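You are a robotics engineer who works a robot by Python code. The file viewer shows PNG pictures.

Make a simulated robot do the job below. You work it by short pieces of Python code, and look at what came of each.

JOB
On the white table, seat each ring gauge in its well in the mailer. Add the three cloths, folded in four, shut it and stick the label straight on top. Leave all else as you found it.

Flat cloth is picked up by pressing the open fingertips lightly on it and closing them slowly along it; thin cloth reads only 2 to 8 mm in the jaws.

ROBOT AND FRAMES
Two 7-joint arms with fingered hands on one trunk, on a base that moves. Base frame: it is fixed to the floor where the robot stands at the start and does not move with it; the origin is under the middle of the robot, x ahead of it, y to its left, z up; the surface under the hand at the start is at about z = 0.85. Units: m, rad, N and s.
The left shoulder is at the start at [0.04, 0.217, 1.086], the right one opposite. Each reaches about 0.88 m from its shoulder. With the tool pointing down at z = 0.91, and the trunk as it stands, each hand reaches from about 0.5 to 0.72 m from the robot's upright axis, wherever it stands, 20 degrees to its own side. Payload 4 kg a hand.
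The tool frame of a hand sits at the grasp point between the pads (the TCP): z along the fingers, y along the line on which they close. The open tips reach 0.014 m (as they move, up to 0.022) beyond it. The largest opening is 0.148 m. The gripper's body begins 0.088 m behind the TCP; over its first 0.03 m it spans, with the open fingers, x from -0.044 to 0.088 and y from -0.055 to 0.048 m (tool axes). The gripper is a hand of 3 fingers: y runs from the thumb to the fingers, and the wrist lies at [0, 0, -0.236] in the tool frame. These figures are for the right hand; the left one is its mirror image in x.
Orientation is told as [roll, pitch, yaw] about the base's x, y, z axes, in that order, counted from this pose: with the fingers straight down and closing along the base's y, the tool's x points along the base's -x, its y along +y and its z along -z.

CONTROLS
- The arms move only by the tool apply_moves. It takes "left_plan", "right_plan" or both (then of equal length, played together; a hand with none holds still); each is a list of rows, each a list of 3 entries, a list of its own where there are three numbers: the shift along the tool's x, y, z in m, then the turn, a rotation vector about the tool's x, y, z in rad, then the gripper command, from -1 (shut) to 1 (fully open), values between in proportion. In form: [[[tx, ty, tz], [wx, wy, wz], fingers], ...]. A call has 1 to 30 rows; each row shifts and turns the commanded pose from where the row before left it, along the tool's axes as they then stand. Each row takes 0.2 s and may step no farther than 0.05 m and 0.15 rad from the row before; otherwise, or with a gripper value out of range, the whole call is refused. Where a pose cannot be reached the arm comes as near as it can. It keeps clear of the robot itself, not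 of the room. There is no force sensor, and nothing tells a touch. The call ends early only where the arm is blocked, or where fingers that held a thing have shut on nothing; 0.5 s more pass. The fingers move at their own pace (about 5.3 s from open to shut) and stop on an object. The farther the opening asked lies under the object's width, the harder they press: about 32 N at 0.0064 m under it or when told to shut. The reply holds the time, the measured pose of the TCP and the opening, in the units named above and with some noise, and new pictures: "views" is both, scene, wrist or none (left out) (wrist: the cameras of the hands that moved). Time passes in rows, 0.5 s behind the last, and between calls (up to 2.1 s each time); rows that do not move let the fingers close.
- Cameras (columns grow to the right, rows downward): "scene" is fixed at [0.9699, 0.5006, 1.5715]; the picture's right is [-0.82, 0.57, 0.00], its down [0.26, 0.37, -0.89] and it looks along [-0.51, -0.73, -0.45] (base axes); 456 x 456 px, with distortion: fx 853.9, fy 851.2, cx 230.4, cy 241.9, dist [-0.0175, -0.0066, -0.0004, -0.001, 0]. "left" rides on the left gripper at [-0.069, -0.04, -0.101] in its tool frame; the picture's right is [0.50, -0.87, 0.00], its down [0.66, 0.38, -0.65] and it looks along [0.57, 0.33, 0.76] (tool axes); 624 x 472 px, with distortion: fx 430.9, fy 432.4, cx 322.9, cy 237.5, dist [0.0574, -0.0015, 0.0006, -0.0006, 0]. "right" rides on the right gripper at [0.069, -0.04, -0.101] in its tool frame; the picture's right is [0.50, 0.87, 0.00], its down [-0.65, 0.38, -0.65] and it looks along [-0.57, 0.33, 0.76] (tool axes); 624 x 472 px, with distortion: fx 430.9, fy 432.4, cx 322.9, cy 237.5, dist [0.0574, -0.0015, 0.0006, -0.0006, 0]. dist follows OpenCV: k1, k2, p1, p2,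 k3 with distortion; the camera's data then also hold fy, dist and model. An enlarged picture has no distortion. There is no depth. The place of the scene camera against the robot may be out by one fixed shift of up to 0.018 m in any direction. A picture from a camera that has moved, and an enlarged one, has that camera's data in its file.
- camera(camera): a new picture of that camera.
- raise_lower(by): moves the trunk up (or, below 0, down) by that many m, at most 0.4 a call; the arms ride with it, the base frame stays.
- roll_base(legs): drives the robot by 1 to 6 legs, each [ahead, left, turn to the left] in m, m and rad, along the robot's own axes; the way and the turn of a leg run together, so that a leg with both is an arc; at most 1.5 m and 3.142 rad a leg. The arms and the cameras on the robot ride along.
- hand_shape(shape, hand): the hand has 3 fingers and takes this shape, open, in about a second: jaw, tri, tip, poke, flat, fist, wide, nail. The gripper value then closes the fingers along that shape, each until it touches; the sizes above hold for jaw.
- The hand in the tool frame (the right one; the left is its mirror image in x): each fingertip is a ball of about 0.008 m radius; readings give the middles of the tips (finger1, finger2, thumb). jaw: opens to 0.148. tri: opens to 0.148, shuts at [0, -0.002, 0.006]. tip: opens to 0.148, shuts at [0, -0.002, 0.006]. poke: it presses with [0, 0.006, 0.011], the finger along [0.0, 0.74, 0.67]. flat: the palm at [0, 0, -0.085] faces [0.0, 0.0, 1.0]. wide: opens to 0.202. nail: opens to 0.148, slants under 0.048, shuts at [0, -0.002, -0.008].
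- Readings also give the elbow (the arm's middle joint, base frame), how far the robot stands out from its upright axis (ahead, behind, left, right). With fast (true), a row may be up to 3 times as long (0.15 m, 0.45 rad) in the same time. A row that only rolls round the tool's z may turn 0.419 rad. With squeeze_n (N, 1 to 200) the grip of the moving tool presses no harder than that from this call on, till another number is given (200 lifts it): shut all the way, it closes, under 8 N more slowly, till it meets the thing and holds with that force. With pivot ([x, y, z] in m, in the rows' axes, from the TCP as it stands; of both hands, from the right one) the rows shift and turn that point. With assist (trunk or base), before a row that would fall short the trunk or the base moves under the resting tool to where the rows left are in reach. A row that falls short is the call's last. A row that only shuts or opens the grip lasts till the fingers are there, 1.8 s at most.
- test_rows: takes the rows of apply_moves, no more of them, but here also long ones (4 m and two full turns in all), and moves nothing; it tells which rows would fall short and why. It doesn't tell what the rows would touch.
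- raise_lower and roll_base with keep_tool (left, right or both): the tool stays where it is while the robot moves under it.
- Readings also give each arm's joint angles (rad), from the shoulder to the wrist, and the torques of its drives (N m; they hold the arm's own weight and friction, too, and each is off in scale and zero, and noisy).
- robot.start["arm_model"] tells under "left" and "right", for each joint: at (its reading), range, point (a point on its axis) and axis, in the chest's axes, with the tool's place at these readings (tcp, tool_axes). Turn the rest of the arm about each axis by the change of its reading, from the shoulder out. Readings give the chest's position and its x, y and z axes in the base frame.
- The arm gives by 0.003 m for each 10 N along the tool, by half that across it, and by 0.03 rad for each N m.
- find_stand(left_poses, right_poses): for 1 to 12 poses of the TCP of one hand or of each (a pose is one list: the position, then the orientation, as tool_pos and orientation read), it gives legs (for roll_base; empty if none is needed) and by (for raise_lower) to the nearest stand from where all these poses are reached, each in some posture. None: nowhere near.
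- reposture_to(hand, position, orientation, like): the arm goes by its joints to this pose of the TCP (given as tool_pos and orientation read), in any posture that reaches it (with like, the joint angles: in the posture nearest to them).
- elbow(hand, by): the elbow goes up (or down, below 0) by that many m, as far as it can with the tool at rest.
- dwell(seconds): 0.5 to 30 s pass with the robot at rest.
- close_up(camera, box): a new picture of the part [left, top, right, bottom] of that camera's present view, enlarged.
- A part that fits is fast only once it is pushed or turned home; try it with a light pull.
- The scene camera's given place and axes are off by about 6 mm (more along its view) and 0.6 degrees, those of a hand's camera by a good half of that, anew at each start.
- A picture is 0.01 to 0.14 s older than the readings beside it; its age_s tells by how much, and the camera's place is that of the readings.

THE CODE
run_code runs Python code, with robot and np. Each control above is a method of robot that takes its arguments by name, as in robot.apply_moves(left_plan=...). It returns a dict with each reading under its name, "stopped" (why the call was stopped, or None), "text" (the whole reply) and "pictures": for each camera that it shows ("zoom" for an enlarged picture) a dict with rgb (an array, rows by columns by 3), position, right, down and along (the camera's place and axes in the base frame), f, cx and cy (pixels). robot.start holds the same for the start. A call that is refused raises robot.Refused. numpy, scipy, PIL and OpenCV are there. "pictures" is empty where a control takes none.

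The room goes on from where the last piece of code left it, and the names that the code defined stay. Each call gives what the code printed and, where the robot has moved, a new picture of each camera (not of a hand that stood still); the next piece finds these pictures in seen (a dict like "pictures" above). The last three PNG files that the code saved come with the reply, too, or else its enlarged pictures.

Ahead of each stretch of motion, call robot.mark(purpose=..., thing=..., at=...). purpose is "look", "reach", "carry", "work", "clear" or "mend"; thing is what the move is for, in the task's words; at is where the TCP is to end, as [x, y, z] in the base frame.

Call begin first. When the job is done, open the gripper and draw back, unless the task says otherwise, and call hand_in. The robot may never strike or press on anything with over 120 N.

Request:
begin()

```text
The code runs in /workdir/runs/start0.
t: 0.0
left_tool_pos: [0.4506, -0.0406, 1.0172]
left_orientation: [0.002, 0.004, 0.002]
left_grip_width: 0.1479
left_shape: jaw
left_fingertips: [[-0.071, 0.0413, 0.0056], [0.0715, 0.0416, 0.0063], [0.0008, -0.0825, 0.0061]]
left_joint angles: [1.972, 0.122, -1.58, 1.531, -1.831, 1.988, -0.805]
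left_joint torques: [10.32, 3.61, 5.91, -1.96, -0.11, -0.13, 0.09]
left_elbow: [0.377, 0.231, 1.229]
right_tool_pos: [0.3576, -0.4712, 0.9922]
right_orientation: [0.002, 0.002, -0.002]
right_grip_width: 0.1479
right_shape: jaw
right_fingertips: [[0.0707, 0.0407, 0.0068], [-0.0715, 0.041, 0.006], [0.0006, -0.0821, 0.006]]
right_joint angles: [-0.075, 2.229, -0.072, 1.906, -1.398, 1.47, 1.381]
right_joint torques: [9.53, 13.02, 5.08, -1.53, -0.18, -0.28, -0.41]
right_elbow: [0.086, -0.507, 1.305]
trunk travel left (down, up): [-0.256, 0.25]
robot x, y, heading: [0.0015, -0.0003, -0.006]
stands out: [0.55, 0.28, 0.29, 0.58]
chest position: [0.004, -0.0022, 1.0853]
chest axes: [[1.0, 0.0, -0.0037], [0.0, 1.0, 0.002], [0.0037, -0.002, 1.0]]
at 0 s; pictures: scene, right, left
```

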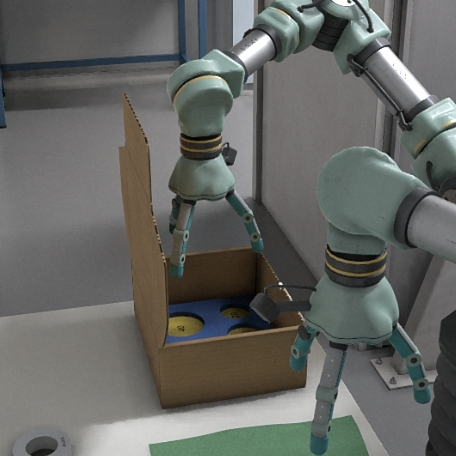

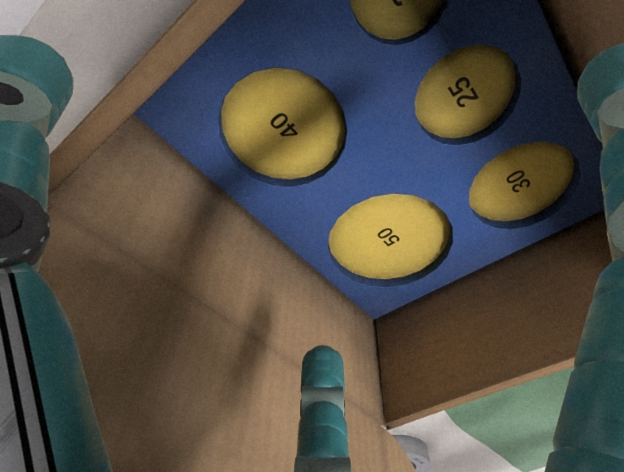

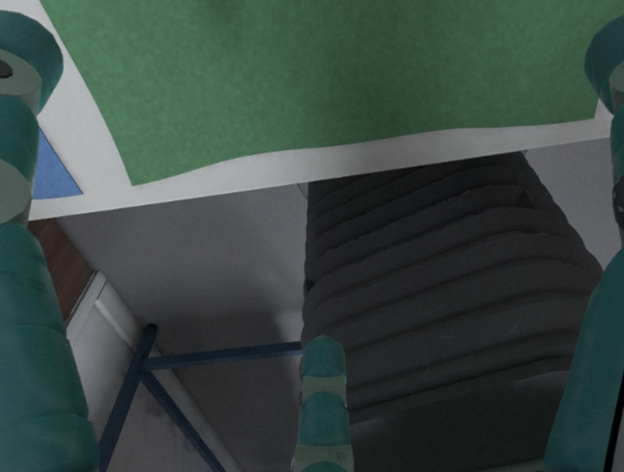

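```python
import numpy as np, cv2, json
from PIL import Image
s=robot.start
print(s.keys())
for k,v in s['pictures'].items():
    print(k,{a:(b if a!='rgb' else b.shape) for a,b in v.items()})
print(json.dumps(s['arm_model'],default=str))
print(s['text'])
for k,v in s['pictures'].items():
    Image.fromarray(v['rgb']).resize((v['rgb'].shape[1]*2,v['rgb'].shape[0]*2),Image.LANCZOS).save(k+'0.png')
print([m for m in dir(robot) if not m.startswith('_')])
```

```text
dict_keys(['stopped', 'text', 't', 'left_tool_pos', 'left_orientation', 'left_grip_width', 'left_shape', 'left_fingertips', 'left_joint angles', 'left_joint torques', 'left_elbow', 'right_tool_pos', 'right_orientation', 'right_grip_width', 'right_shape', 'right_fingertips', 'right_joint angles', 'right_joint torques', 'right_elbow', 'trunk travel left (down, up)', 'robot x, y, heading', 'stands out', 'chest position', 'chest axes', 'pictures', 'arm_model'])
scene {'position': array([0.9699, 0.5006, 1.5715]), 'right': array([-0.8226,  0.5686,  0.    ]), 'down': array([ 0.2577,  0.3729, -0.8913]), 'along': array([-0.5068, -0.7333, -0.4533]), 'f': 853.9, 'cx': 230.4, 'cy': 241.9, 'fy': 851.2, 'dist': array([-0.0175, -0.0066, -0.0004, -0.001 ,  0.    ]), 'model': 'radial', 'age_s': 0.093, 'rgb': (456, 456, 3)}
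right {'position': array([ 0.2886, -0.5117,  1.0931]), 'right': array([-0.4995,  0.8662,  0.0022]), 'down': array([0.6558, 0.3765, 0.6544]), 'along': array([ 0.566 ,  0.3284, -0.7562]), 'f': 430.9, 'cx': 322.9, 'cy': 237.5, 'fy': 432.4, 'dist': array([ 0.0574, -0.0015,  0.0006, -0.0006,  0.    ]), 'model': 'radial', 'age_s': 0.035, 'rgb': (472, 624, 3)}
left {'position': array([ 0.5199, -0.0814,  1.1177]), 'right': array([-4.974e-01, -8.675e-01, -5.000e-04]), 'down': array([-0.6549,  0.3752,  0.656 ]), 'along': array([-0.5689,  0.3266, -0.7548]), 'f': 430.9, 'cx': 322.9, 'cy': 237.5, 'fy': 432.4, 'dist': array([ 0.0574, -0.0015,  0.0006, -0.0006,  0.    ]), 'model': 'radial', 'age_s': 0.045, 'rgb': (472, 624, 3)}
{"left": {"at": [1.97152, 0.12147, -1.5797, 1.53118, -1.83068, 1.98758, -0.80495], "range": [[-1.15192, 2.96706], [-0.40143, 2.56563], [-2.56563, 2.56563], [0.03491, 2.51327], [-2.86234, 2.86234], [-2.86234, 2.86234], [-3.00197, 3.00197]], "point": [[0.036, 0.1486, 0.0007], [0.036, 0.2188, 0.0005], [0.1359, 0.2321, 0.0433], [0.3727, 0.2335, 0.1443], [0.4134, 0.1506, 0.1611], [0.4419, -0.0358, 0.1718], [0.4422, -0.036, 0.1168]], "axis": [[0.0, -1.0, 0.002], [-0.3935, 0.0019, 0.9193], [-0.9125, -0.1219, -0.3904], [0.3925, 0.007, -0.9197], [-0.151, 0.9869, -0.057], [0.5964, 0.627, 0.5012], [-0.0047, 0.0029, 1.0]], "slides": [false, false, false, false, false, false, false], "tcp": [0.443, -0.0365, -0.0638], "tool_axes": [[-1.0, -0.0024, -0.0047], [-0.0024, 1.0, -0.0029], [0.0047, -0.0029, -1.0]]}, "right": {"at": [-0.0747, 2.22861, -0.07138, 1.90538, -1.39801, 1.46939, 1.38108], "range": [[-1.15192, 2.96706], [-0.40143, 2.56563], [-2.56563, 2.56563], [0.03491, 2.51327], [-2.86234, 2.86234], [-2.86234, 2.86234], [-3.00197, 3.00197]], "point": [[0.036, -0.1442, 0.0013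], [0.036, -0.2144, 0.0014], [0.0407, -0.3009, 0.0684], [0.0816, -0.5042, 0.2209], [0.1745, -0.5077, 0.2085], [0.3486, -0.4665, 0.1479], [0.349, -0.4667, 0.0929]], "axis": [[0.0, -1.0, 0.002], [-0.9975, 0.0002, 0.0709], [0.0434, -0.7901, 0.6115], [0.1271, 0.6114, 0.781], [0.9217, 0.2181, -0.3207], [0.1674, 0.849, -0.5012], [0.0065, -0.0025, -1.0]], "slides": [false, false, false, false, false, false, false], "tcp": [0.3502, -0.4671, -0.0878], "tool_axes": [[-1.0, 0.001, -0.0065], [0.001, 1.0, -0.0025], [0.0065, -0.0025, -1.0]]}}
t: 0.0
left_tool_pos: [0.4506, -0.0406, 1.0172]
left_orientation: [0.002, 0.004, 0.002]
left_grip_width: 0.1479
left_shape: jaw
left_fingertips: [[-0.071, 0.0413, 0.0056], [0.0715, 0.0416, 0.0063], [0.0008, -0.0825, 0.0061]]
left_joint angles: [1.972, 0.122, -1.58, 1.531, -1.831, 1.988, -0.805]
left_joint torques: [10.32, 3.61, 5.91, -1.96, -0.11, -0.13, 0.09]
left_elbow: [0.377, 0.231, 1.229]
right_tool_pos: [0.3576, -0.4712, 0.9922]
right_orientation: [0.002, 0.002, -0.002]
right_grip_width: 0.1479
right_shape: jaw
right_fingertips: [[0.0707, 0.0407, 0.0068], [-0.0715, 0.041, 0.006], [0.0006, -0.0821, 0.006]]
right_joint angles: [-0.075, 2.229, -0.072, 1.906, -1.398, 1.47, 1.381]
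right_joint torques: [9.53, 13.02, 5.08, -1.53, -0.18, -0.28, -0.41]
right_elbow: [0.086, -0.507, 1.305]
trunk travel left (down, up): [-0.256, 0.25]
robot x, y, heading: [0.0015, -0.0003, -0.006]
stands out: [0.55, 0.28, 0.29, 0.58]
chest position: [0.004, -0.0022, 1.0853]
chest axes: [[1.0, 0.0, -0.0037], [0.0, 1.0, 0.002], [0.0037, -0.002, 1.0]]
['Refused', 'start']
at 0 s; pictures: scene0.png, right0.png, left0.png
```

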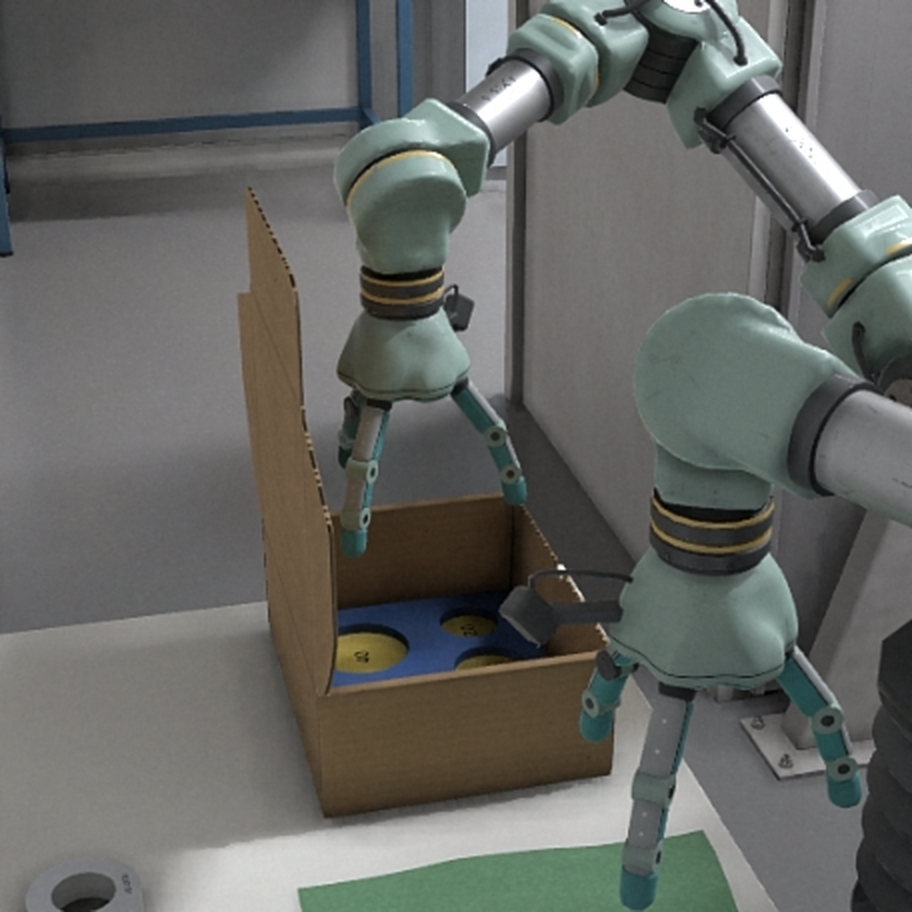

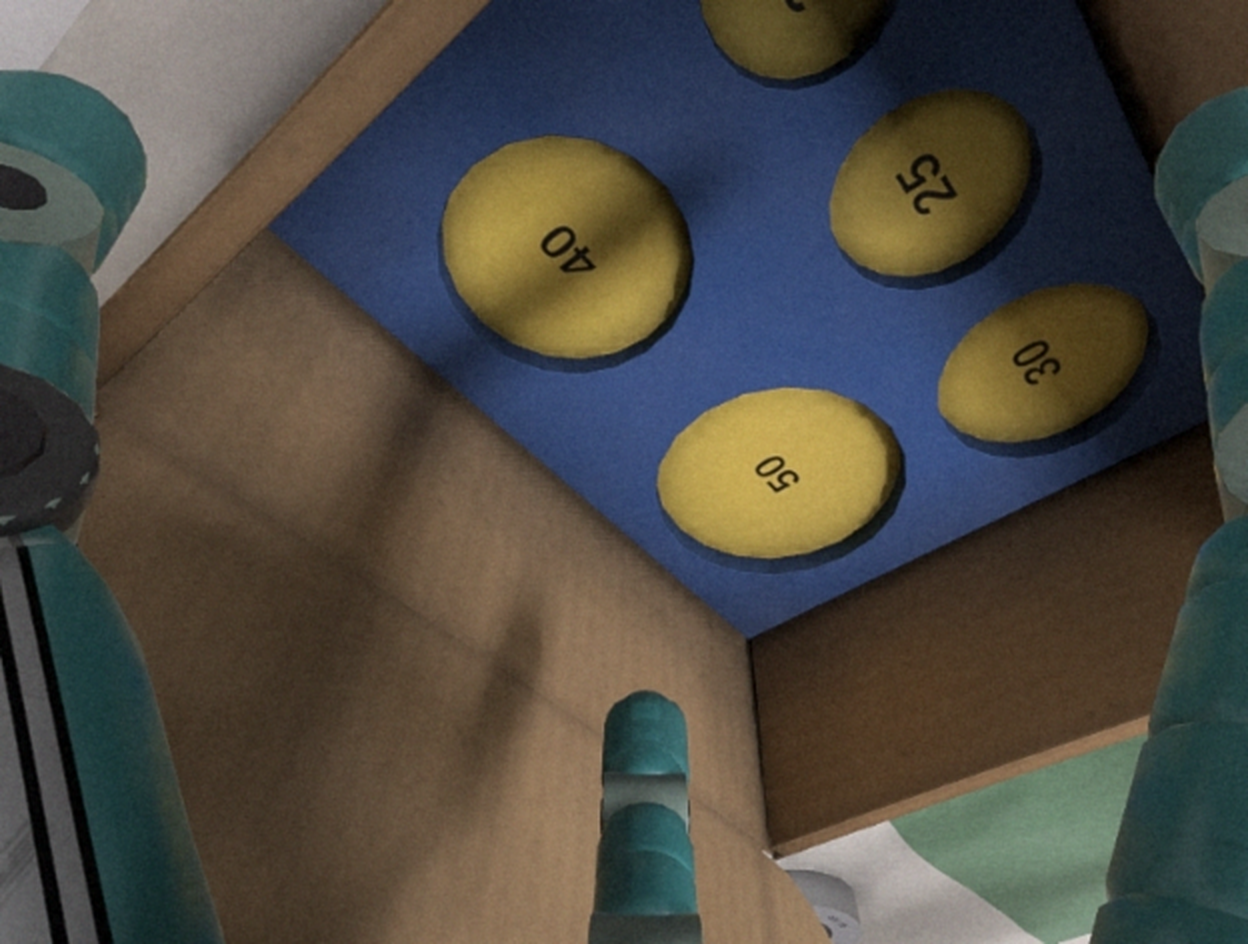

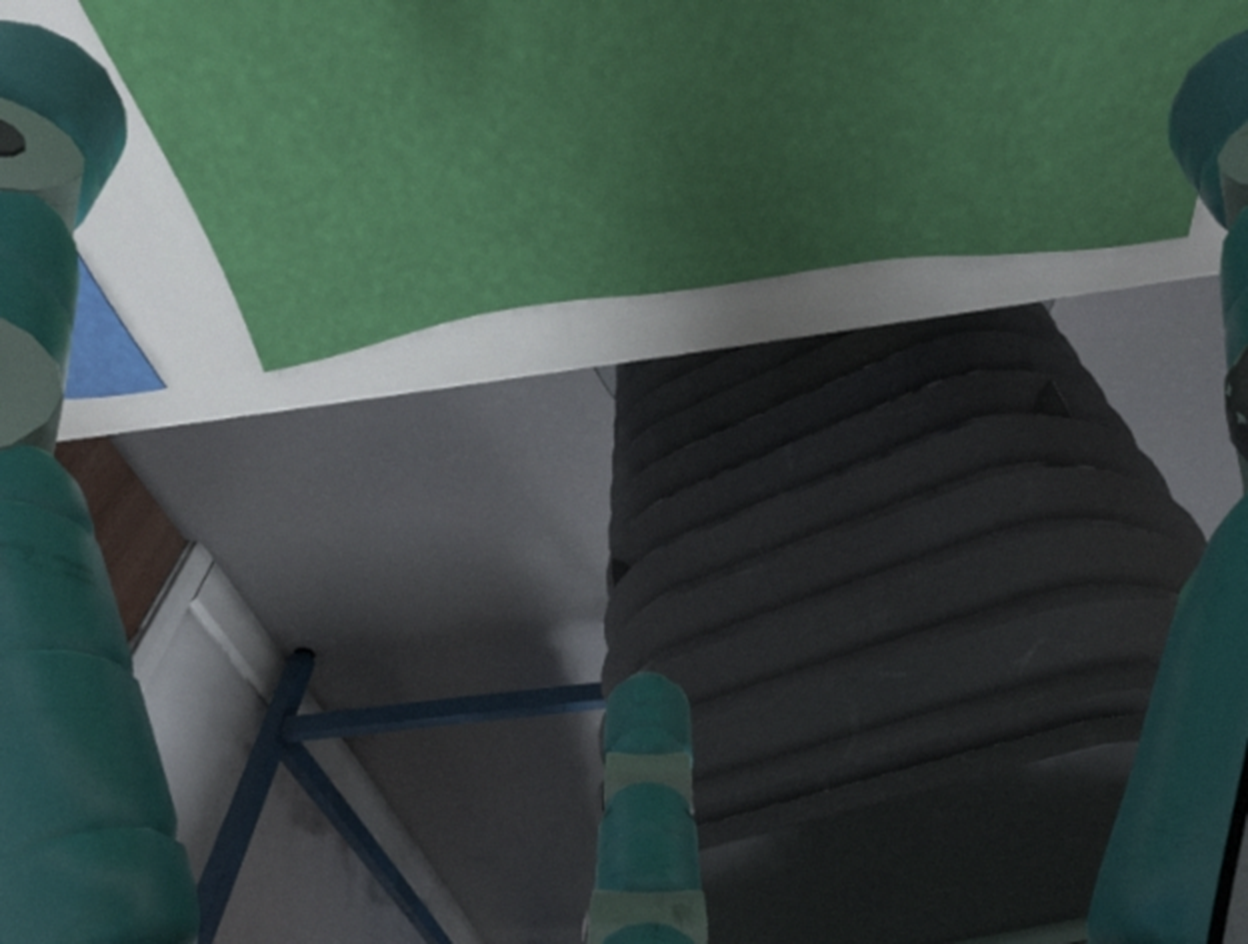

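```python
from scipy.spatial.transform import Rotation as Rot
def K_of(p): return np.array([[p['f'],0,p['cx']],[0,p.get('fy',p['f']),p['cy']],[0,0,1.]])
def D_of(p):
    d=p.get('dist',None)
    return np.zeros(5) if d is None else np.array(d,float)
def Rc(p):
    M=np.array([p['right'],p['down'],p['along']],float).T
    u,_,vt=np.linalg.svd(M); return u@vt
def ray(p,uv):
    uv=np.array(uv,float).reshape(-1,1,2)
    n=cv2.undistortPoints(uv,K_of(p),D_of(p)).reshape(-1,2)
    d=np.c_[n,np.ones(len(n))]@Rc(p).T
    return d/np.linalg.norm(d,axis=1,keepdims=True)
def onz(p,uv,z):
    d=ray(p,uv); o=np.array(p['position'])
    r=o+d*((z-o[2])/d[:,2])[:,None]
    return r[0] if np.ndim(uv)==1 else r
def proj(p,P):
    P=np.array(P,float); one=P.ndim==1
    c=(P.reshape(-1,3)-np.array(p['position']))@Rc(p)
    uv,_=cv2.projectPoints(c.reshape(-1,1,3),np.zeros(3),np.zeros(3),K_of(p),D_of(p))
    uv=uv.reshape(-1,2)
    return uv[0] if one else uv
def tri(*obs):
    A=np.zeros((3,3));b=np.zeros(3);L=[]
    for p,uv in obs:
        d=ray(p,uv)[0];o=np.array(p['position']);M=np.eye(3)-np.outer(d,d);A+=M;b+=M@o;L.append((M,o))
    X=np.linalg.solve(A,b)
    return X,[float(np.linalg.norm(M@(X-o))) for M,o in L]
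np.set_printoptions(precision=4,suppress=True,linewidth=160)
S0,R0,L0=[s['pictures'][k] for k in ('scene','right','left')]
print('40',tri((S0,(181,328)),(R0,(284,125))))
print('box near-back top corner',tri((S0,(161,348)),(R0,(385,427))))
print('green corner',tri((S0,(149.5,444.5)),(R0,(445,411))))
print('green corner2',tri((S0,(351,415.5)),(L0,(594,118))))
print('foam corner', onz(R0,(374,319),0.85))
for z in (0.80,0.82,0.85):
    print(z,'box bottom',onz(S0,[(162.5,408),(306,386),(135,318)],z))
    print('green',onz(L0,[(132,185),(594,118),(40,0),(82,194),(30,221),(610,137)],z))
    print('ring',onz(S0,(42,445),z+.02))
z=robot.close_up(camera='scene',box=[110,80,330,420])
print({a:(b if a!='rgb' else b.shape) for a,b in z['pictures']['zoom'].items()})
z2=robot.close_up(camera='scene',box=[0,380,100,456])
```

```text
40 (array([ 0.3991, -0.4689,  0.8518]), [0.005112119250178679, 0.005112119250178689])
box near-back top corner (array([ 0.5216, -0.3191,  0.9462]), [0.007313380945186017, 0.007313380945186183])
green corner (array([ 0.5852, -0.2126,  0.8849]), [0.008625778138527385, 0.008625778138527093])
green corner2 (array([ 0.2983, -0.1787,  0.8227]), [0.0006469370132001213, 0.0006469370132001568])
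foam corner [ 0.5306 -0.3191  0.85  ]
0.8 box bottom [[ 0.489  -0.3671  0.8   ]
 [ 0.2856 -0.2904  0.8   ]
 [ 0.4027 -0.6044  0.8   ]]
green [[ 0.416   0.1707  0.8   ]
 [ 0.2821 -0.1863  0.8   ]
 [ 0.5464  0.1136  0.8   ]
 [ 0.4303  0.2154  0.8   ]
 [ 0.4323  0.2804  0.8   ]
 [ 0.2586 -0.1946  0.8   ]]
ring [ 0.6728 -0.3674  0.82  ]
0.82 box bottom [[ 0.5015 -0.3446  0.82  ]
 [ 0.3033 -0.2699  0.82  ]
 [ 0.4174 -0.5758  0.82  ]]
green [[ 0.4225  0.1548  0.82  ]
 [ 0.2971 -0.1797  0.82  ]
 [ 0.5448  0.1013  0.82  ]
 [ 0.436   0.1967  0.82  ]
 [ 0.4378  0.2576  0.82  ]
 [ 0.275  -0.1875  0.82  ]]
ring [ 0.6807 -0.3443  0.84  ]
0.85 box bottom [[ 0.5202 -0.3109  0.85  ]
 [ 0.3299 -0.2392  0.85  ]
 [ 0.4395 -0.5328  0.85  ]]
green [[ 0.4323  0.131   0.85  ]
 [ 0.3196 -0.1698  0.85  ]
 [ 0.5423  0.0829  0.85  ]
 [ 0.4444  0.1687  0.85  ]
 [ 0.4461  0.2235  0.85  ]
 [ 0.2997 -0.1768  0.85  ]]
ring [ 0.6925 -0.3097  0.87  ]
{'position': array([0.9699, 0.5006, 1.5715]), 'right': array([-0.8226,  0.5686,  0.    ]), 'down': array([ 0.2577,  0.3729, -0.8913]), 'along': array([-0.5068, -0.7333, -0.4533]), 'f': 1140.1, 'cx': 241.7, 'cy': 217.0, 'age_s': 0.093, 'rgb': (456, 456, 3)}
at 0 s; pictures: 002_zoom.png, 003_zoom.png
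```

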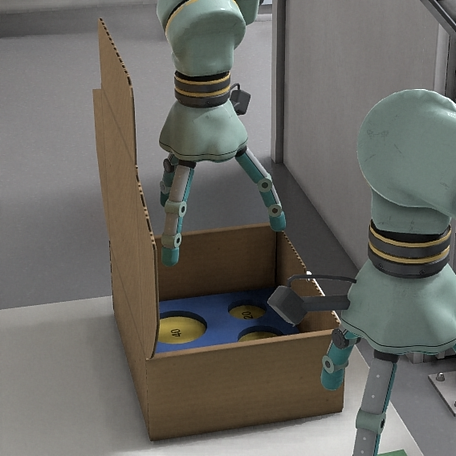

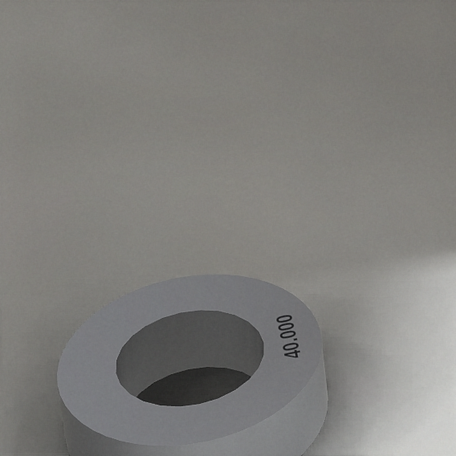

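```python
import time
RT0=np.diag([-1.,1,-1])
def Rof(o): return Rot.from_euler('xyz',o).as_matrix()@RT0
def rpy(R): return Rot.from_matrix(R@RT0).as_euler('xyz')
def Ryaw(d): return Rof([0,0,np.radians(d)])
last=dict(s)
cmd={h:[np.array(s[h+'_tool_pos'],float),Rof(s[h+'_orientation']),1.0] for h in('left','right')}
def sync(h,r=None):
    r=r or last
    cmd[h][0]=np.array(r[h+'_tool_pos'],float);cmd[h][1]=Rof(r[h+'_orientation'])
def rows_from(h,poses,start=None):
    p,R,g=start or cmd[h];out=[]
    for (p2,R2,g2) in poses:
        out.append([[float(x) for x in R.T@(p2-p)],[float(x) for x in Rot.from_matrix(R.T@R2).as_rotvec()],float(g2)])
        p,R=p2,R2
    return out
def slerp(Ra,Rb,t): return Ra@Rot.from_rotvec(t*Rot.from_matrix(Ra.T@Rb).as_rotvec()).as_matrix()
def seg(a,b,step=0.04,rstep=0.13,n=None):
    pa,Ra,ga=a;pb,Rb,gb=b;pb=np.array(pb,float)
    ang=np.linalg.norm(Rot.from_matrix(Ra.T@Rb).as_rotvec())
    n=n or max(1,int(np.ceil(max(np.linalg.norm(pb-pa)/step,ang/rstep))))
    return [(pa+(pb-pa)*k/n,slerp(Ra,Rb,k/n),gb) for k in range(1,n+1)]
def show(r,hs=('left','right')):
    print('t',r['t'],'stopped',r['stopped'])
    for h in hs:
        e=np.array(r[h+'_tool_pos'])-cmd[h][0]
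        print(h,r[h+'_tool_pos'],np.degrees(r[h+'_orientation']).round(1),'w',r[h+'_grip_width'],'err',e.round(4),'q',r[h+'_joint angles'])
def test(L=None,R=None):
    kw={}
    if L: kw['left_plan']=rows_from('left',L)
    if R: kw['right_plan']=rows_from('right',R)
    r=robot.test_rows(**kw);print(r['text']);return r
def play(L=None,R=None,views='none',quiet=False,**kw):
    global last
    L=list(L) if L else None;R=list(R) if R else None
    if L and R:
        n=max(len(L),len(R));L+= [L[-1]]*(n-len(L));R+=[R[-1]]*(n-len(R))
    n=len(L or R);k=int(np.ceil(n/30));sz=int(np.ceil(n/k))
    for i in range(0,n,sz):
        a=dict(kw)
        if L:a['left_plan']=rows_from('left',L[i:i+sz])
        if R:a['right_plan']=rows_from('right',R[i:i+sz])
        if i+sz>=n and views!='none':a['views']=views
        r=robot.apply_moves(**a);last=r
        for h,P in(('left',L),('right',R)):
            if P: cmd[h]=[np.array(x) if j<2 else x for j,x in enumerate(P[i:i+sz][-1])]
        if r['stopped']:
            print('STOPPED',r['text'])
            for h,P in(('left',L),('right',R)):
                if P: sync(h,r)
            break
    if not quiet: show(r,[h for h,P in(('left',L),('right',R)) if P])
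    return r
def save(p,name,k=2):
    im=Image.fromarray(p['rgb']);im.resize((int(im.width*k),int(im.height*k)),Image.LANCZOS).save(name+'.png')
# lid geometry
print('lid', ray(S0,[(125,93),(120,147),(147,140),(165,258),(161,348)]))
th=np.radians(-20.3);U=np.array([np.cos(th),np.sin(th),0]);V=np.array([-np.sin(th),np.cos(th),0]);Z=np.array([0,0,1.])
def T(u,v,z): return u*U+v*V+z*Z
def uvz(P): return np.array(P)@np.array([U,V,Z]).T
def onplane(p,uv,n,c):
    d=ray(p,uv);o=np.array(p['position']);r=o+d*((c-o@n)/(d@n))[:,None];return r[0] if np.ndim(uv)==1 else r
print(uvz(onplane(S0,[(147,140),(165,258),(161,348),(162.5,408),(306,386),(305,325)],V,-0.145)))
print(uvz(onplane(S0,[(125,93),(120,147),(135,318),(259,249)],V,-0.39)))
Lp=seg(cmd['left'],([0.48,0.22,1.28],Ryaw(-100),1),0.045)
Rp=seg(cmd['right'],([0.40,-0.33,1.28],Ryaw(0),1),n=len(Lp))
r=test(Lp,Rp)
```

```text
lid [[-0.4404 -0.8494 -0.2907]
 [-0.4231 -0.8362 -0.3489]
 [-0.452  -0.8237 -0.3425]
 [-0.4376 -0.7674 -0.4687]
 [-0.4034 -0.725  -0.5583]]
[[ 0.5946 -0.145   1.221 ]
 [ 0.5787 -0.145   1.06  ]
 [ 0.5889 -0.145   0.9239]
 [ 0.5906 -0.145   0.8233]
 [ 0.3792 -0.145   0.8223]
 [ 0.3853 -0.145   0.9283]]
[[ 0.5869 -0.39    1.2053]
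 [ 0.599  -0.39    1.1234]
 [ 0.5919 -0.39    0.8232]
 [ 0.3814 -0.39    0.9244]]
left hand would fall short: row 11, 12, 13, 14 (row 11: joint 7 at its end (1 is at the shoulder); short by 0.007 m and 0.052 rad; another posture of the arm reaches the last pose; with assist the robot looks for a place from which the rows are in reach)
left fingertips at the last pose, as now bent (base frame): [[0.506, 0.145, 1.275], [0.531, 0.284, 1.275], [0.397, 0.236, 1.274]]
right fingertips at the last pose, as now bent (base frame): [[0.327, -0.288, 1.275], [0.469, -0.287, 1.276], [0.398, -0.411, 1.276]]
at 0 s; pictures: scene
```

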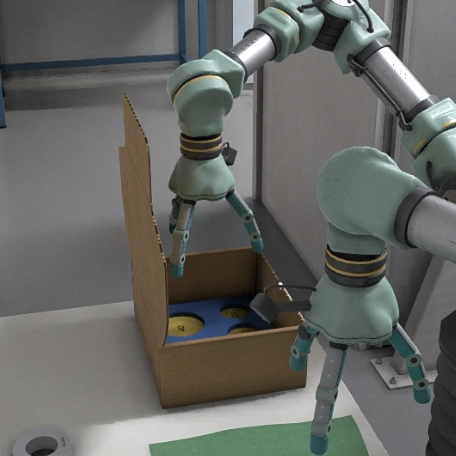

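```python
Lp=seg(cmd['left'],([0.52,0.16,1.30],Ryaw(-65),1),0.04)
Rp=seg(cmd['right'],([0.40,-0.30,1.32],Ryaw(0),1),n=len(Lp))
r=test(Lp,Rp)
print(r.keys())
```

```text
left hand would fall short: row 8, 9 (row 8: joint 7 at its end (1 is at the shoulder); short by 0.019 m and 0.07 rad; the last pose is in reach with the trunk moved by 0.1 m; with assist the robot looks for a place from which the rows are in reach)
right hand would fall short: row 9 (row 9: joint 2, 6 at its end (1 is at the shoulder); short by 0.033 m and 0.0 rad; another posture of the arm reaches the last pose; with assist the robot looks for a place from which the rows are in reach)
left fingertips at the last pose, as now bent (base frame): [[0.585, 0.115, 1.295], [0.525, 0.243, 1.295], [0.444, 0.127, 1.295]]
right fingertips at the last pose, as now bent (base frame): [[0.327, -0.258, 1.315], [0.469, -0.257, 1.316], [0.398, -0.38, 1.316]]
dict_keys(['stopped', 'text', 'left hand would fall short', 'right hand would fall short', 'left fingertips at the last pose, as now bent (base frame)', 'right fingertips at the last pose, as now bent (base frame)', 'pictures'])
at 0 s; pictures: scene
```

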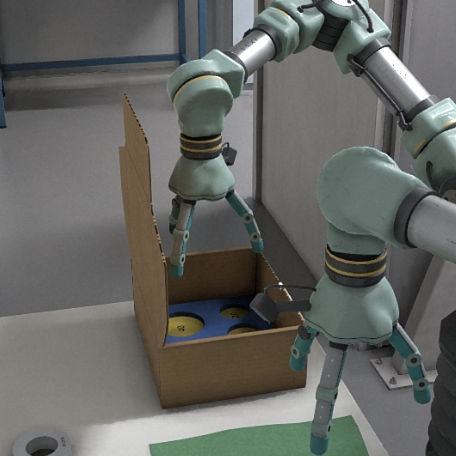

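```python
AM=s['arm_model']
def fk(h,q,chest=None,full=False):
    m=AM[h];R=np.eye(3);t=np.zeros(3);pts=[]
    for i in range(7):
        a=np.array(m['axis'][i]);a=a/np.linalg.norm(a);p=np.array(m['point'][i])
        pts.append(R@p+t)
        Ri=Rot.from_rotvec(a*(q[i]-m['at'][i])).as_matrix()
        t=R@(p-Ri@p)+t;R=R@Ri
    P=R@np.array(m['tcp'])+t;RR=R@np.array(m['tool_axes']).T
    cp,ca=chest or (np.array(last['chest position']),np.array(last['chest axes']).T)
    if full: return cp+ca@P,ca@RR,[cp+ca@x for x in pts]
    return cp+ca@P,ca@RR
print(fk('right',s['right_joint angles']))
robot.mark(purpose='look',thing='ring gauges, cloths and label on the white table',at=[0.358,-0.471,1.19])
last=robot.raise_lower(by=0.2);sync('left');sync('right');print(last['text'])
Lp=seg(cmd['left'],([0.52,0.16,1.30],Ryaw(-60),1),0.04)
Rp=seg(cmd['right'],([0.42,-0.25,1.32],Ryaw(-10),1),n=len(Lp))
r=test(Lp,Rp)
```

```text
(array([ 0.3535, -0.4691,  0.995 ]), array([[-1.    ,  0.0011,  0.0011],
       [ 0.0011,  1.    , -0.0007],
       [-0.0011, -0.0007, -1.    ]]))
t: 3.1
left_tool_pos: [0.4516, -0.0407, 1.2162]
left_orientation: [0.002, 0.005, 0.002]
left_grip_width: 0.1479
left_shape: jaw
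left_fingertips: [[-0.071, 0.0413, 0.0056], [0.0715, 0.0416, 0.0063], [0.0008, -0.0825, 0.0061]]
left_joint angles: [1.969, 0.122, -1.581, 1.532, -1.831, 1.986, -0.803]
left_joint torques: [11.3, 3.89, 6.49, -1.98, 0.01, -0.06, 0.17]
left_elbow: [0.378, 0.231, 1.429]
right_tool_pos: [0.3584, -0.4717, 1.1914]
right_orientation: [0.003, 0.003, 0.0]
right_grip_width: 0.1479
right_shape: jaw
right_fingertips: [[0.0707, 0.0407, 0.0068], [-0.0715, 0.041, 0.006], [0.0006, -0.0821, 0.006]]
right_joint angles: [-0.077, 2.229, -0.073, 1.906, -1.396, 1.466, 1.381]
right_joint torques: [9.64, 13.51, 5.18, -1.53, -0.07, -0.15, -0.46]
right_elbow: [0.087, -0.507, 1.505]
trunk travel left (down, up): [-0.456, 0.05]
robot x, y, heading: [0.0015, -0.0003, -0.006]
stands out: [0.55, 0.28, 0.29, 0.58]
chest position: [0.0051, -0.0028, 1.286]
chest axes: [[1.0, 0.0, -0.004], [0.0, 1.0, 0.0021], [0.004, -0.0021, 1.0]]
every row is in reach
left fingertips at the last pose, as now bent (base frame): [[0.589, 0.12, 1.297], [0.517, 0.243, 1.296], [0.446, 0.12, 1.296]]
right fingertips at the last pose, as now bent (base frame): [[0.355, -0.195, 1.316], [0.495, -0.22, 1.317], [0.404, -0.329, 1.317]]
at 3 s; pictures: scene, right, left
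```

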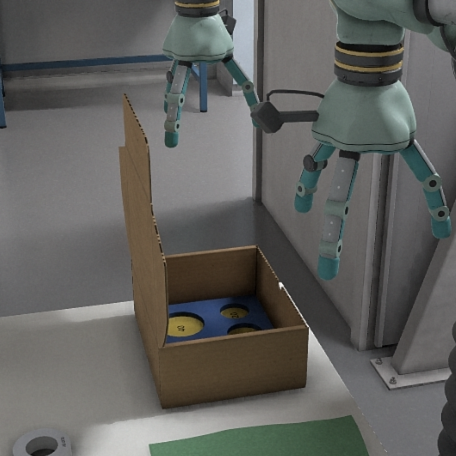

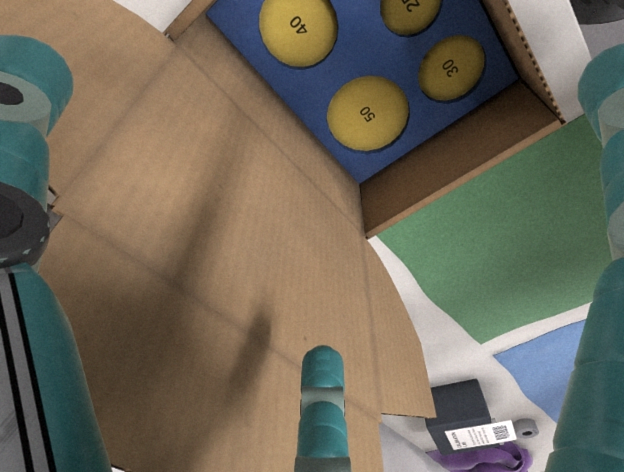

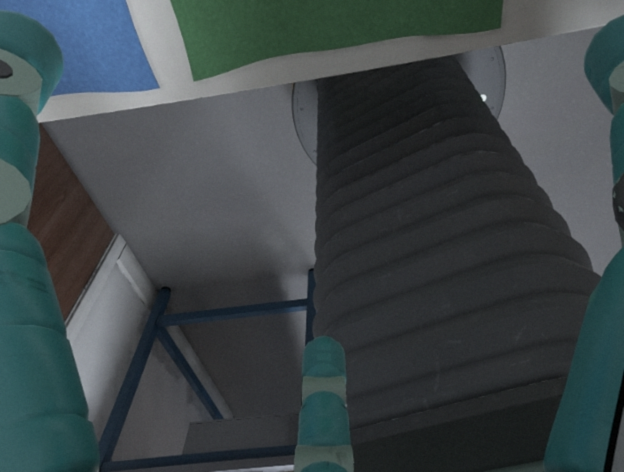

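```python
S1,R1,L1=seen['scene'],seen['right'],seen['left']
def zoom(cam,box): return robot.close_up(camera=cam,box=[int(b) for b in box])['pictures']['zoom']
S1z=zoom('scene',[100,80,330,420]); S1z2=zoom('scene',[150,235,320,355])
robot.mark(purpose='look',thing='ring gauges, cloths and label on the white table',at=[0.42,-0.25,1.32])
r=play(Lp,Rp,views='both')
S2,R2,L2=[r['pictures'][k] for k in('scene','right','left')]
save(R2,'R2');save(L2,'L2');save(S2,'S2')
```

```text
t 6.4 stopped None
left [0.5171, 0.1609, 1.3019] [  0.2   0.1 -60. ] w 0.1479 err [-0.0029  0.0009  0.0019] q [2.218, 0.463, -1.847, 1.379, -1.752, 2.122, -2.473]
right [0.4179, -0.2479, 1.3219] [-0.1  0.1 -9.8] w 0.1479 err [-0.0021  0.0021  0.0019] q [-0.483, 2.473, 0.859, 1.752, -1.398, 1.888, 1.908]
at 6 s; pictures: scene, right, left, R2.png, L2.png, S2.png
```

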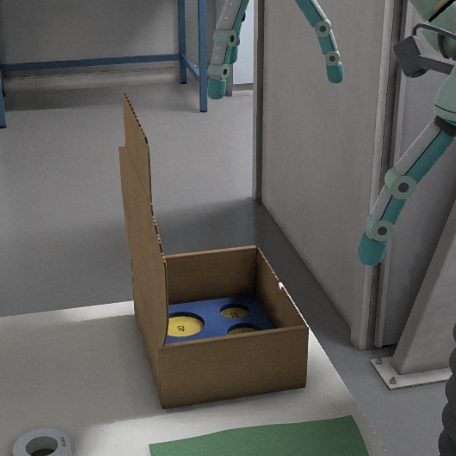

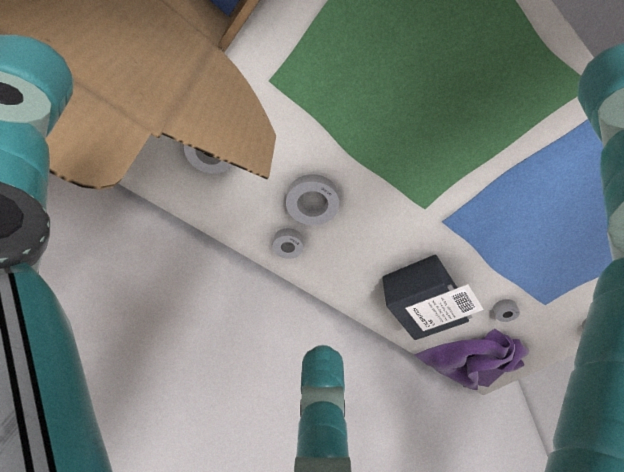

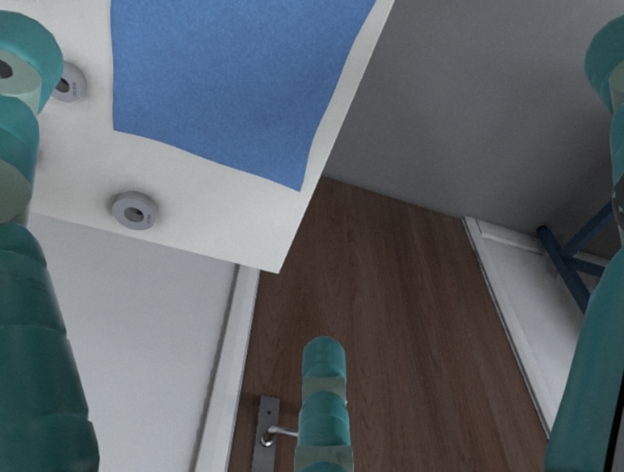

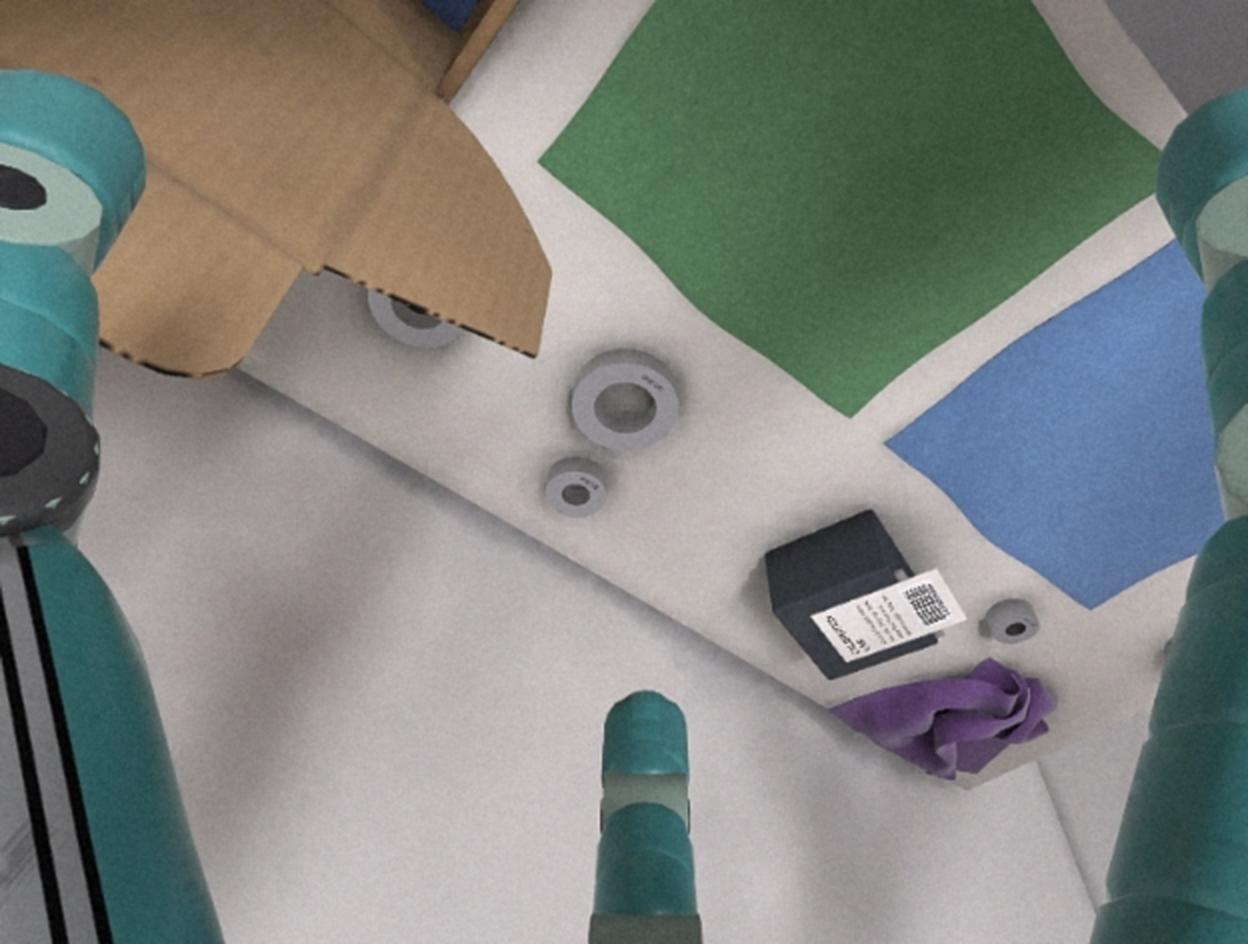

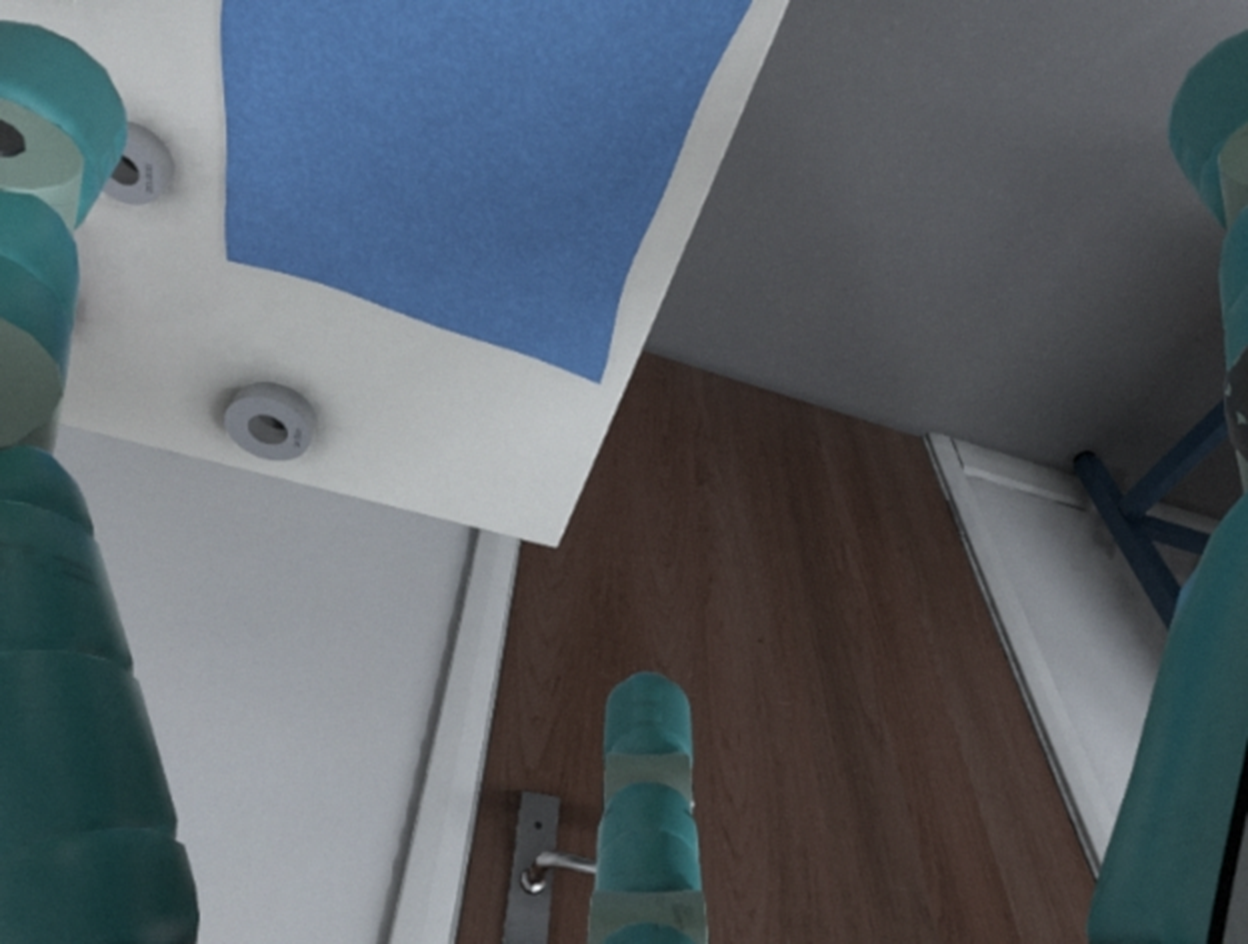

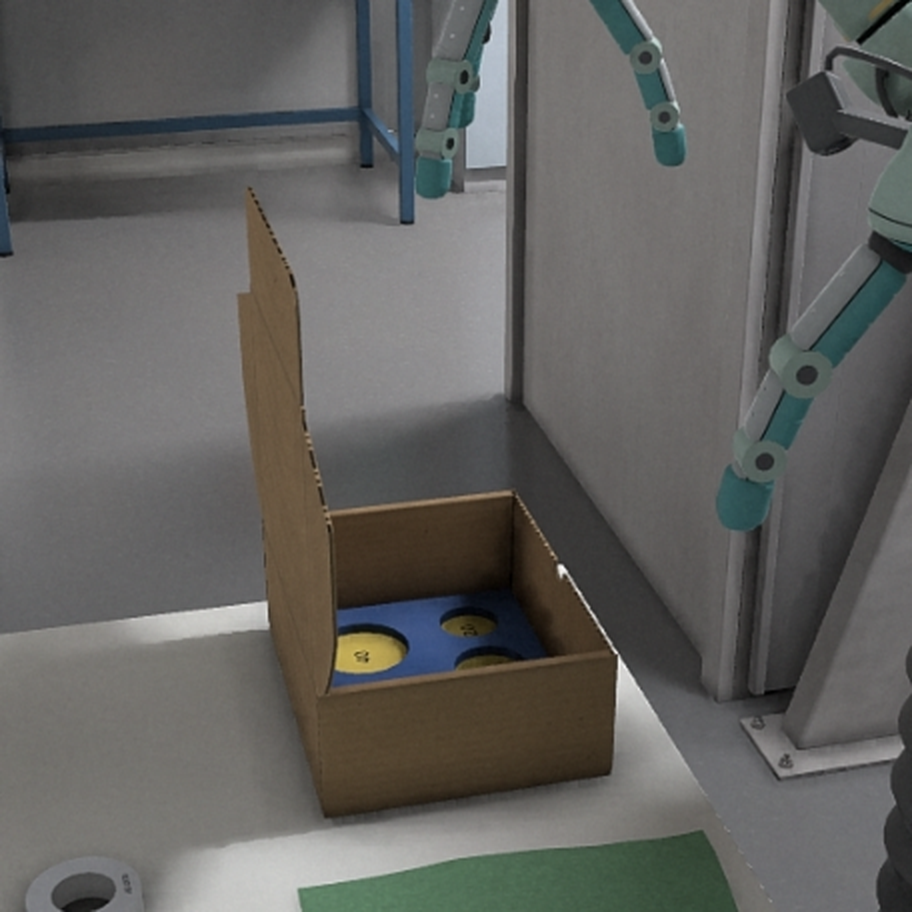

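```python
Za=zoom('right',[260,165,360,265]);Zb=zoom('right',[370,240,550,400]);Zc=zoom('right',[40,20,300,215])
Zd=zoom('left',[40,50,120,110]);Ze=zoom('left',[95,180,175,240])
Image.fromarray(np.hstack([Za['rgb'],Zb['rgb']])).save('a.png')
Image.fromarray(np.hstack([Zd['rgb'],Ze['rgb']])).save('b.png')
save(Zc,'c',1.5)
print('blue corner',[ (uvz(x[0]),x[1]) for x in [tri((R2,(546,304.5)),(L2,(113.5,130)))]])
print('green corner',[ (uvz(x[0]),x[1]) for x in [tri((R2,(269,80.5)),(S2,(149.5,444.5))),tri((R2,(425.5,209)),(R1,(480,344))),tri((L0,(132,185)),(L1,(194,80))),tri((L0,(594,118)),(L1,(500,26)))]])
zt=0.822
print('green',uvz(onz(R2,[(269,80.5),(425.5,209)],zt)),uvz(onz(L1,[(194,80),(500,26)],zt)))
print('blue',uvz(onz(R2,[(442,221.5),(546,304.5)],zt)),uvz(onz(L2,[(113.5,130),(301,191)],zt)),uvz(onz(L1,[(159,87)],zt)))
print('table',uvz(onz(R2,[(120,185),(415,355),(485,394),(550,0)],zt)),uvz(onz(L2,[(278,273.5),(395,0),(32,212)],zt)),uvz(onz(S2,[(0,317),(133,301),(385,456)],zt)))
print('rings',uvz(onz(R2,[(313,203),(288,247),(508,314),(208,154)],zt+0.02)),uvz(onz(L2,[(134,214),(62,85)],zt+0.02)))
print('purple',uvz(onz(R2,[(416,355),(476,388),(528,352),(494,330)],zt+0.01)))
print('label',[uvz(tri((R2,a),(R1,b))[0]) for a,b in [((405.5,308),(444,430)),((467,284.5),(511,419)),((483.5,308),(516,440))]])
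```

```text
blue corner [(array([0.63  , 0.6158, 0.8619]), [0.003214495678893283, 0.0032144956788931213])]
green corner [(array([ 0.6281, -0.0497,  0.8459]), [0.0043163241924403, 0.0043163241924401696]), (array([0.6375, 0.2705, 0.8496]), [0.0016641545490509967, 0.001664154549050837]), (array([0.3612, 0.2715, 0.8521]), [6.961186021488273e-05, 6.96118602148395e-05]), (array([ 0.362 , -0.0453,  0.8556]), [0.00017699589169719782, 0.00017699589169725756])]
green [[ 0.6413 -0.0473  0.822 ]
 [ 0.6462  0.2899  0.822 ]] [[ 0.3511  0.2823  0.822 ]
 [ 0.3508 -0.0563  0.822 ]]
blue [[0.6455 0.3334 0.822 ]
 [0.6488 0.6702 0.822 ]] [[0.6392 0.6422 0.822 ]
 [0.3513 0.6479 0.822 ]] [[0.3495 0.3249 0.822 ]]
table [[ 0.9418 -0.1311  0.822 ]
 [ 0.9489  0.6028  0.822 ]
 [ 0.9454  0.8695  0.822 ]
 [ 0.3396  0.1597  0.822 ]] [[0.3321 0.8457 0.822 ]
 [0.3324 0.3478 0.822 ]
 [0.7557 0.8458 0.822 ]] [[ 0.8072 -0.4501  0.822 ]
 [ 0.5867 -0.447   0.822 ]
 [ 0.3286  0.0236  0.822 ]]
rings [[ 0.7516  0.1239  0.842 ]
 [ 0.8567  0.1521  0.842 ]
 [ 0.7077  0.6124  0.842 ]
 [ 0.7848 -0.0553  0.842 ]] [[0.5954 0.7733 0.842 ]
 [0.6962 0.5861 0.842 ]]
purple [[0.9385 0.5922 0.832 ]
 [0.9343 0.8125 0.832 ]
 [0.7618 0.7742 0.832 ]
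 [0.7641 0.6491 0.832 ]]
label [array([0.7773, 0.3609, 0.9208]), array([0.6657, 0.3893, 0.9247]), array([0.6855, 0.4556, 0.9288])]
at 6 s; pictures: a.png, b.png, c.png
```

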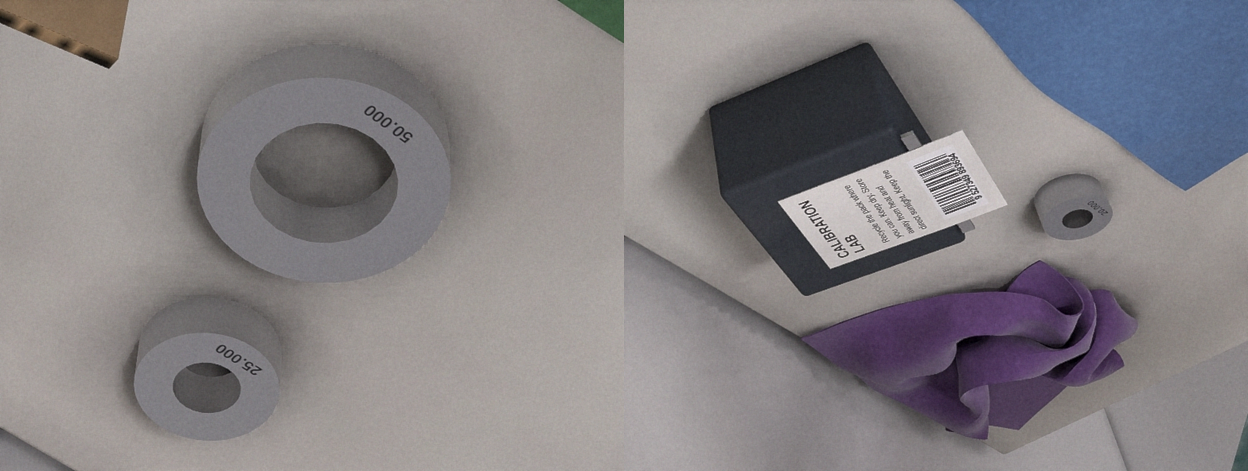

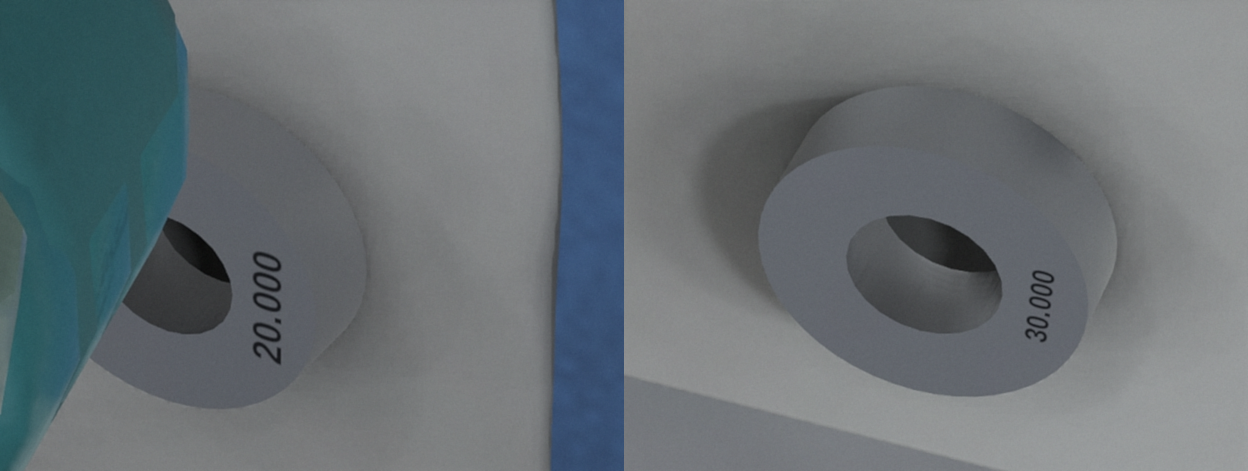

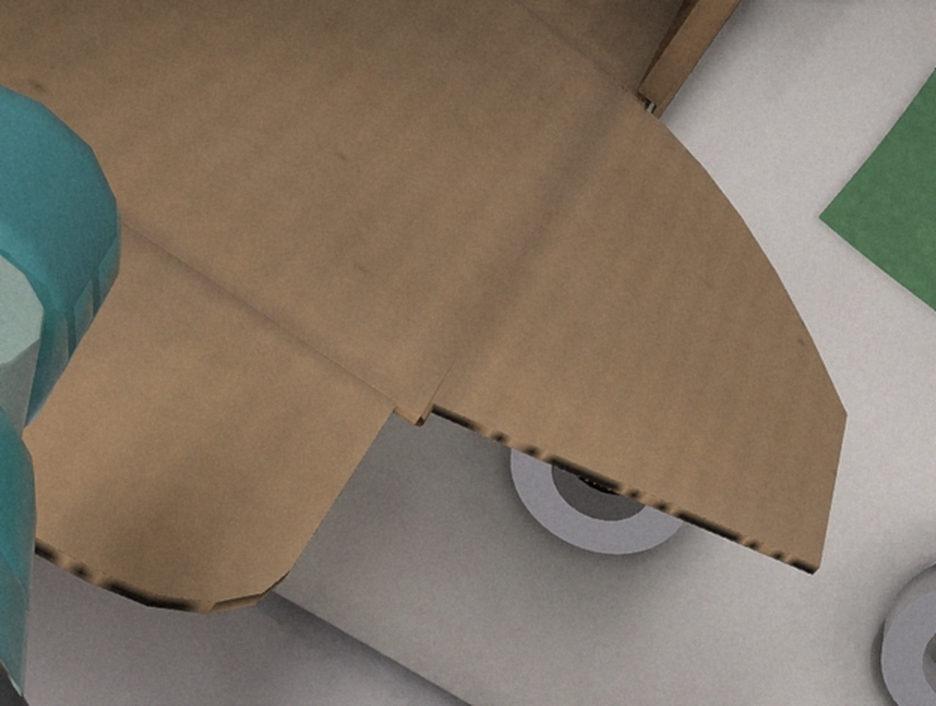

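```python
from PIL import ImageDraw
def crop(p,box,k=4,name=None,grid=20,pts=None,gain=1.0):
    rgb=p['rgb'] if isinstance(p,dict) else p
    rgb=np.clip(rgb.astype(float)*gain,0,255).astype(np.uint8)
    x0,y0,x1,y1=box
    im=Image.fromarray(rgb).crop(box).resize((int((x1-x0)*k),int((y1-y0)*k)),Image.BICUBIC)
    d=ImageDraw.Draw(im)
    if grid:
        for x in range(int(np.ceil(x0/grid))*grid,x1,grid):
            X=(x-x0+.5)*k;d.line([(X,0),(X,8)],fill=(255,0,0));d.text((X+2,8),str(x),fill=(255,0,0))
            for y in range(int(np.ceil(y0/grid))*grid,y1,grid):
                Y=(y-y0+.5)*k;d.ellipse([X-1,Y-1,X+1,Y+1],fill=(255,0,0))
        for y in range(int(np.ceil(y0/grid))*grid,y1,grid):
            Y=(y-y0+.5)*k;d.line([(0,Y),(8,Y)],fill=(255,0,0));d.text((10,Y-5),str(y),fill=(255,0,0))
    if pts is not None:
        for (x,y) in np.array(pts).reshape(-1,2):
            X=(x-x0+.5)*k;Y=(y-y0+.5)*k;d.ellipse([X-1.5,Y-1.5,X+1.5,Y+1.5],fill=(0,255,255))
    if name: im.save(name+'.png')
    return im
crop(R1,(140,0,600,260),3,'a',gain=1.3);crop(R1,(340,230,600,472),4,'b',gain=1.2);save(S1z2,'c',2.5)
```

```text
at 6 s; pictures: a.png, b.png, c.png
```

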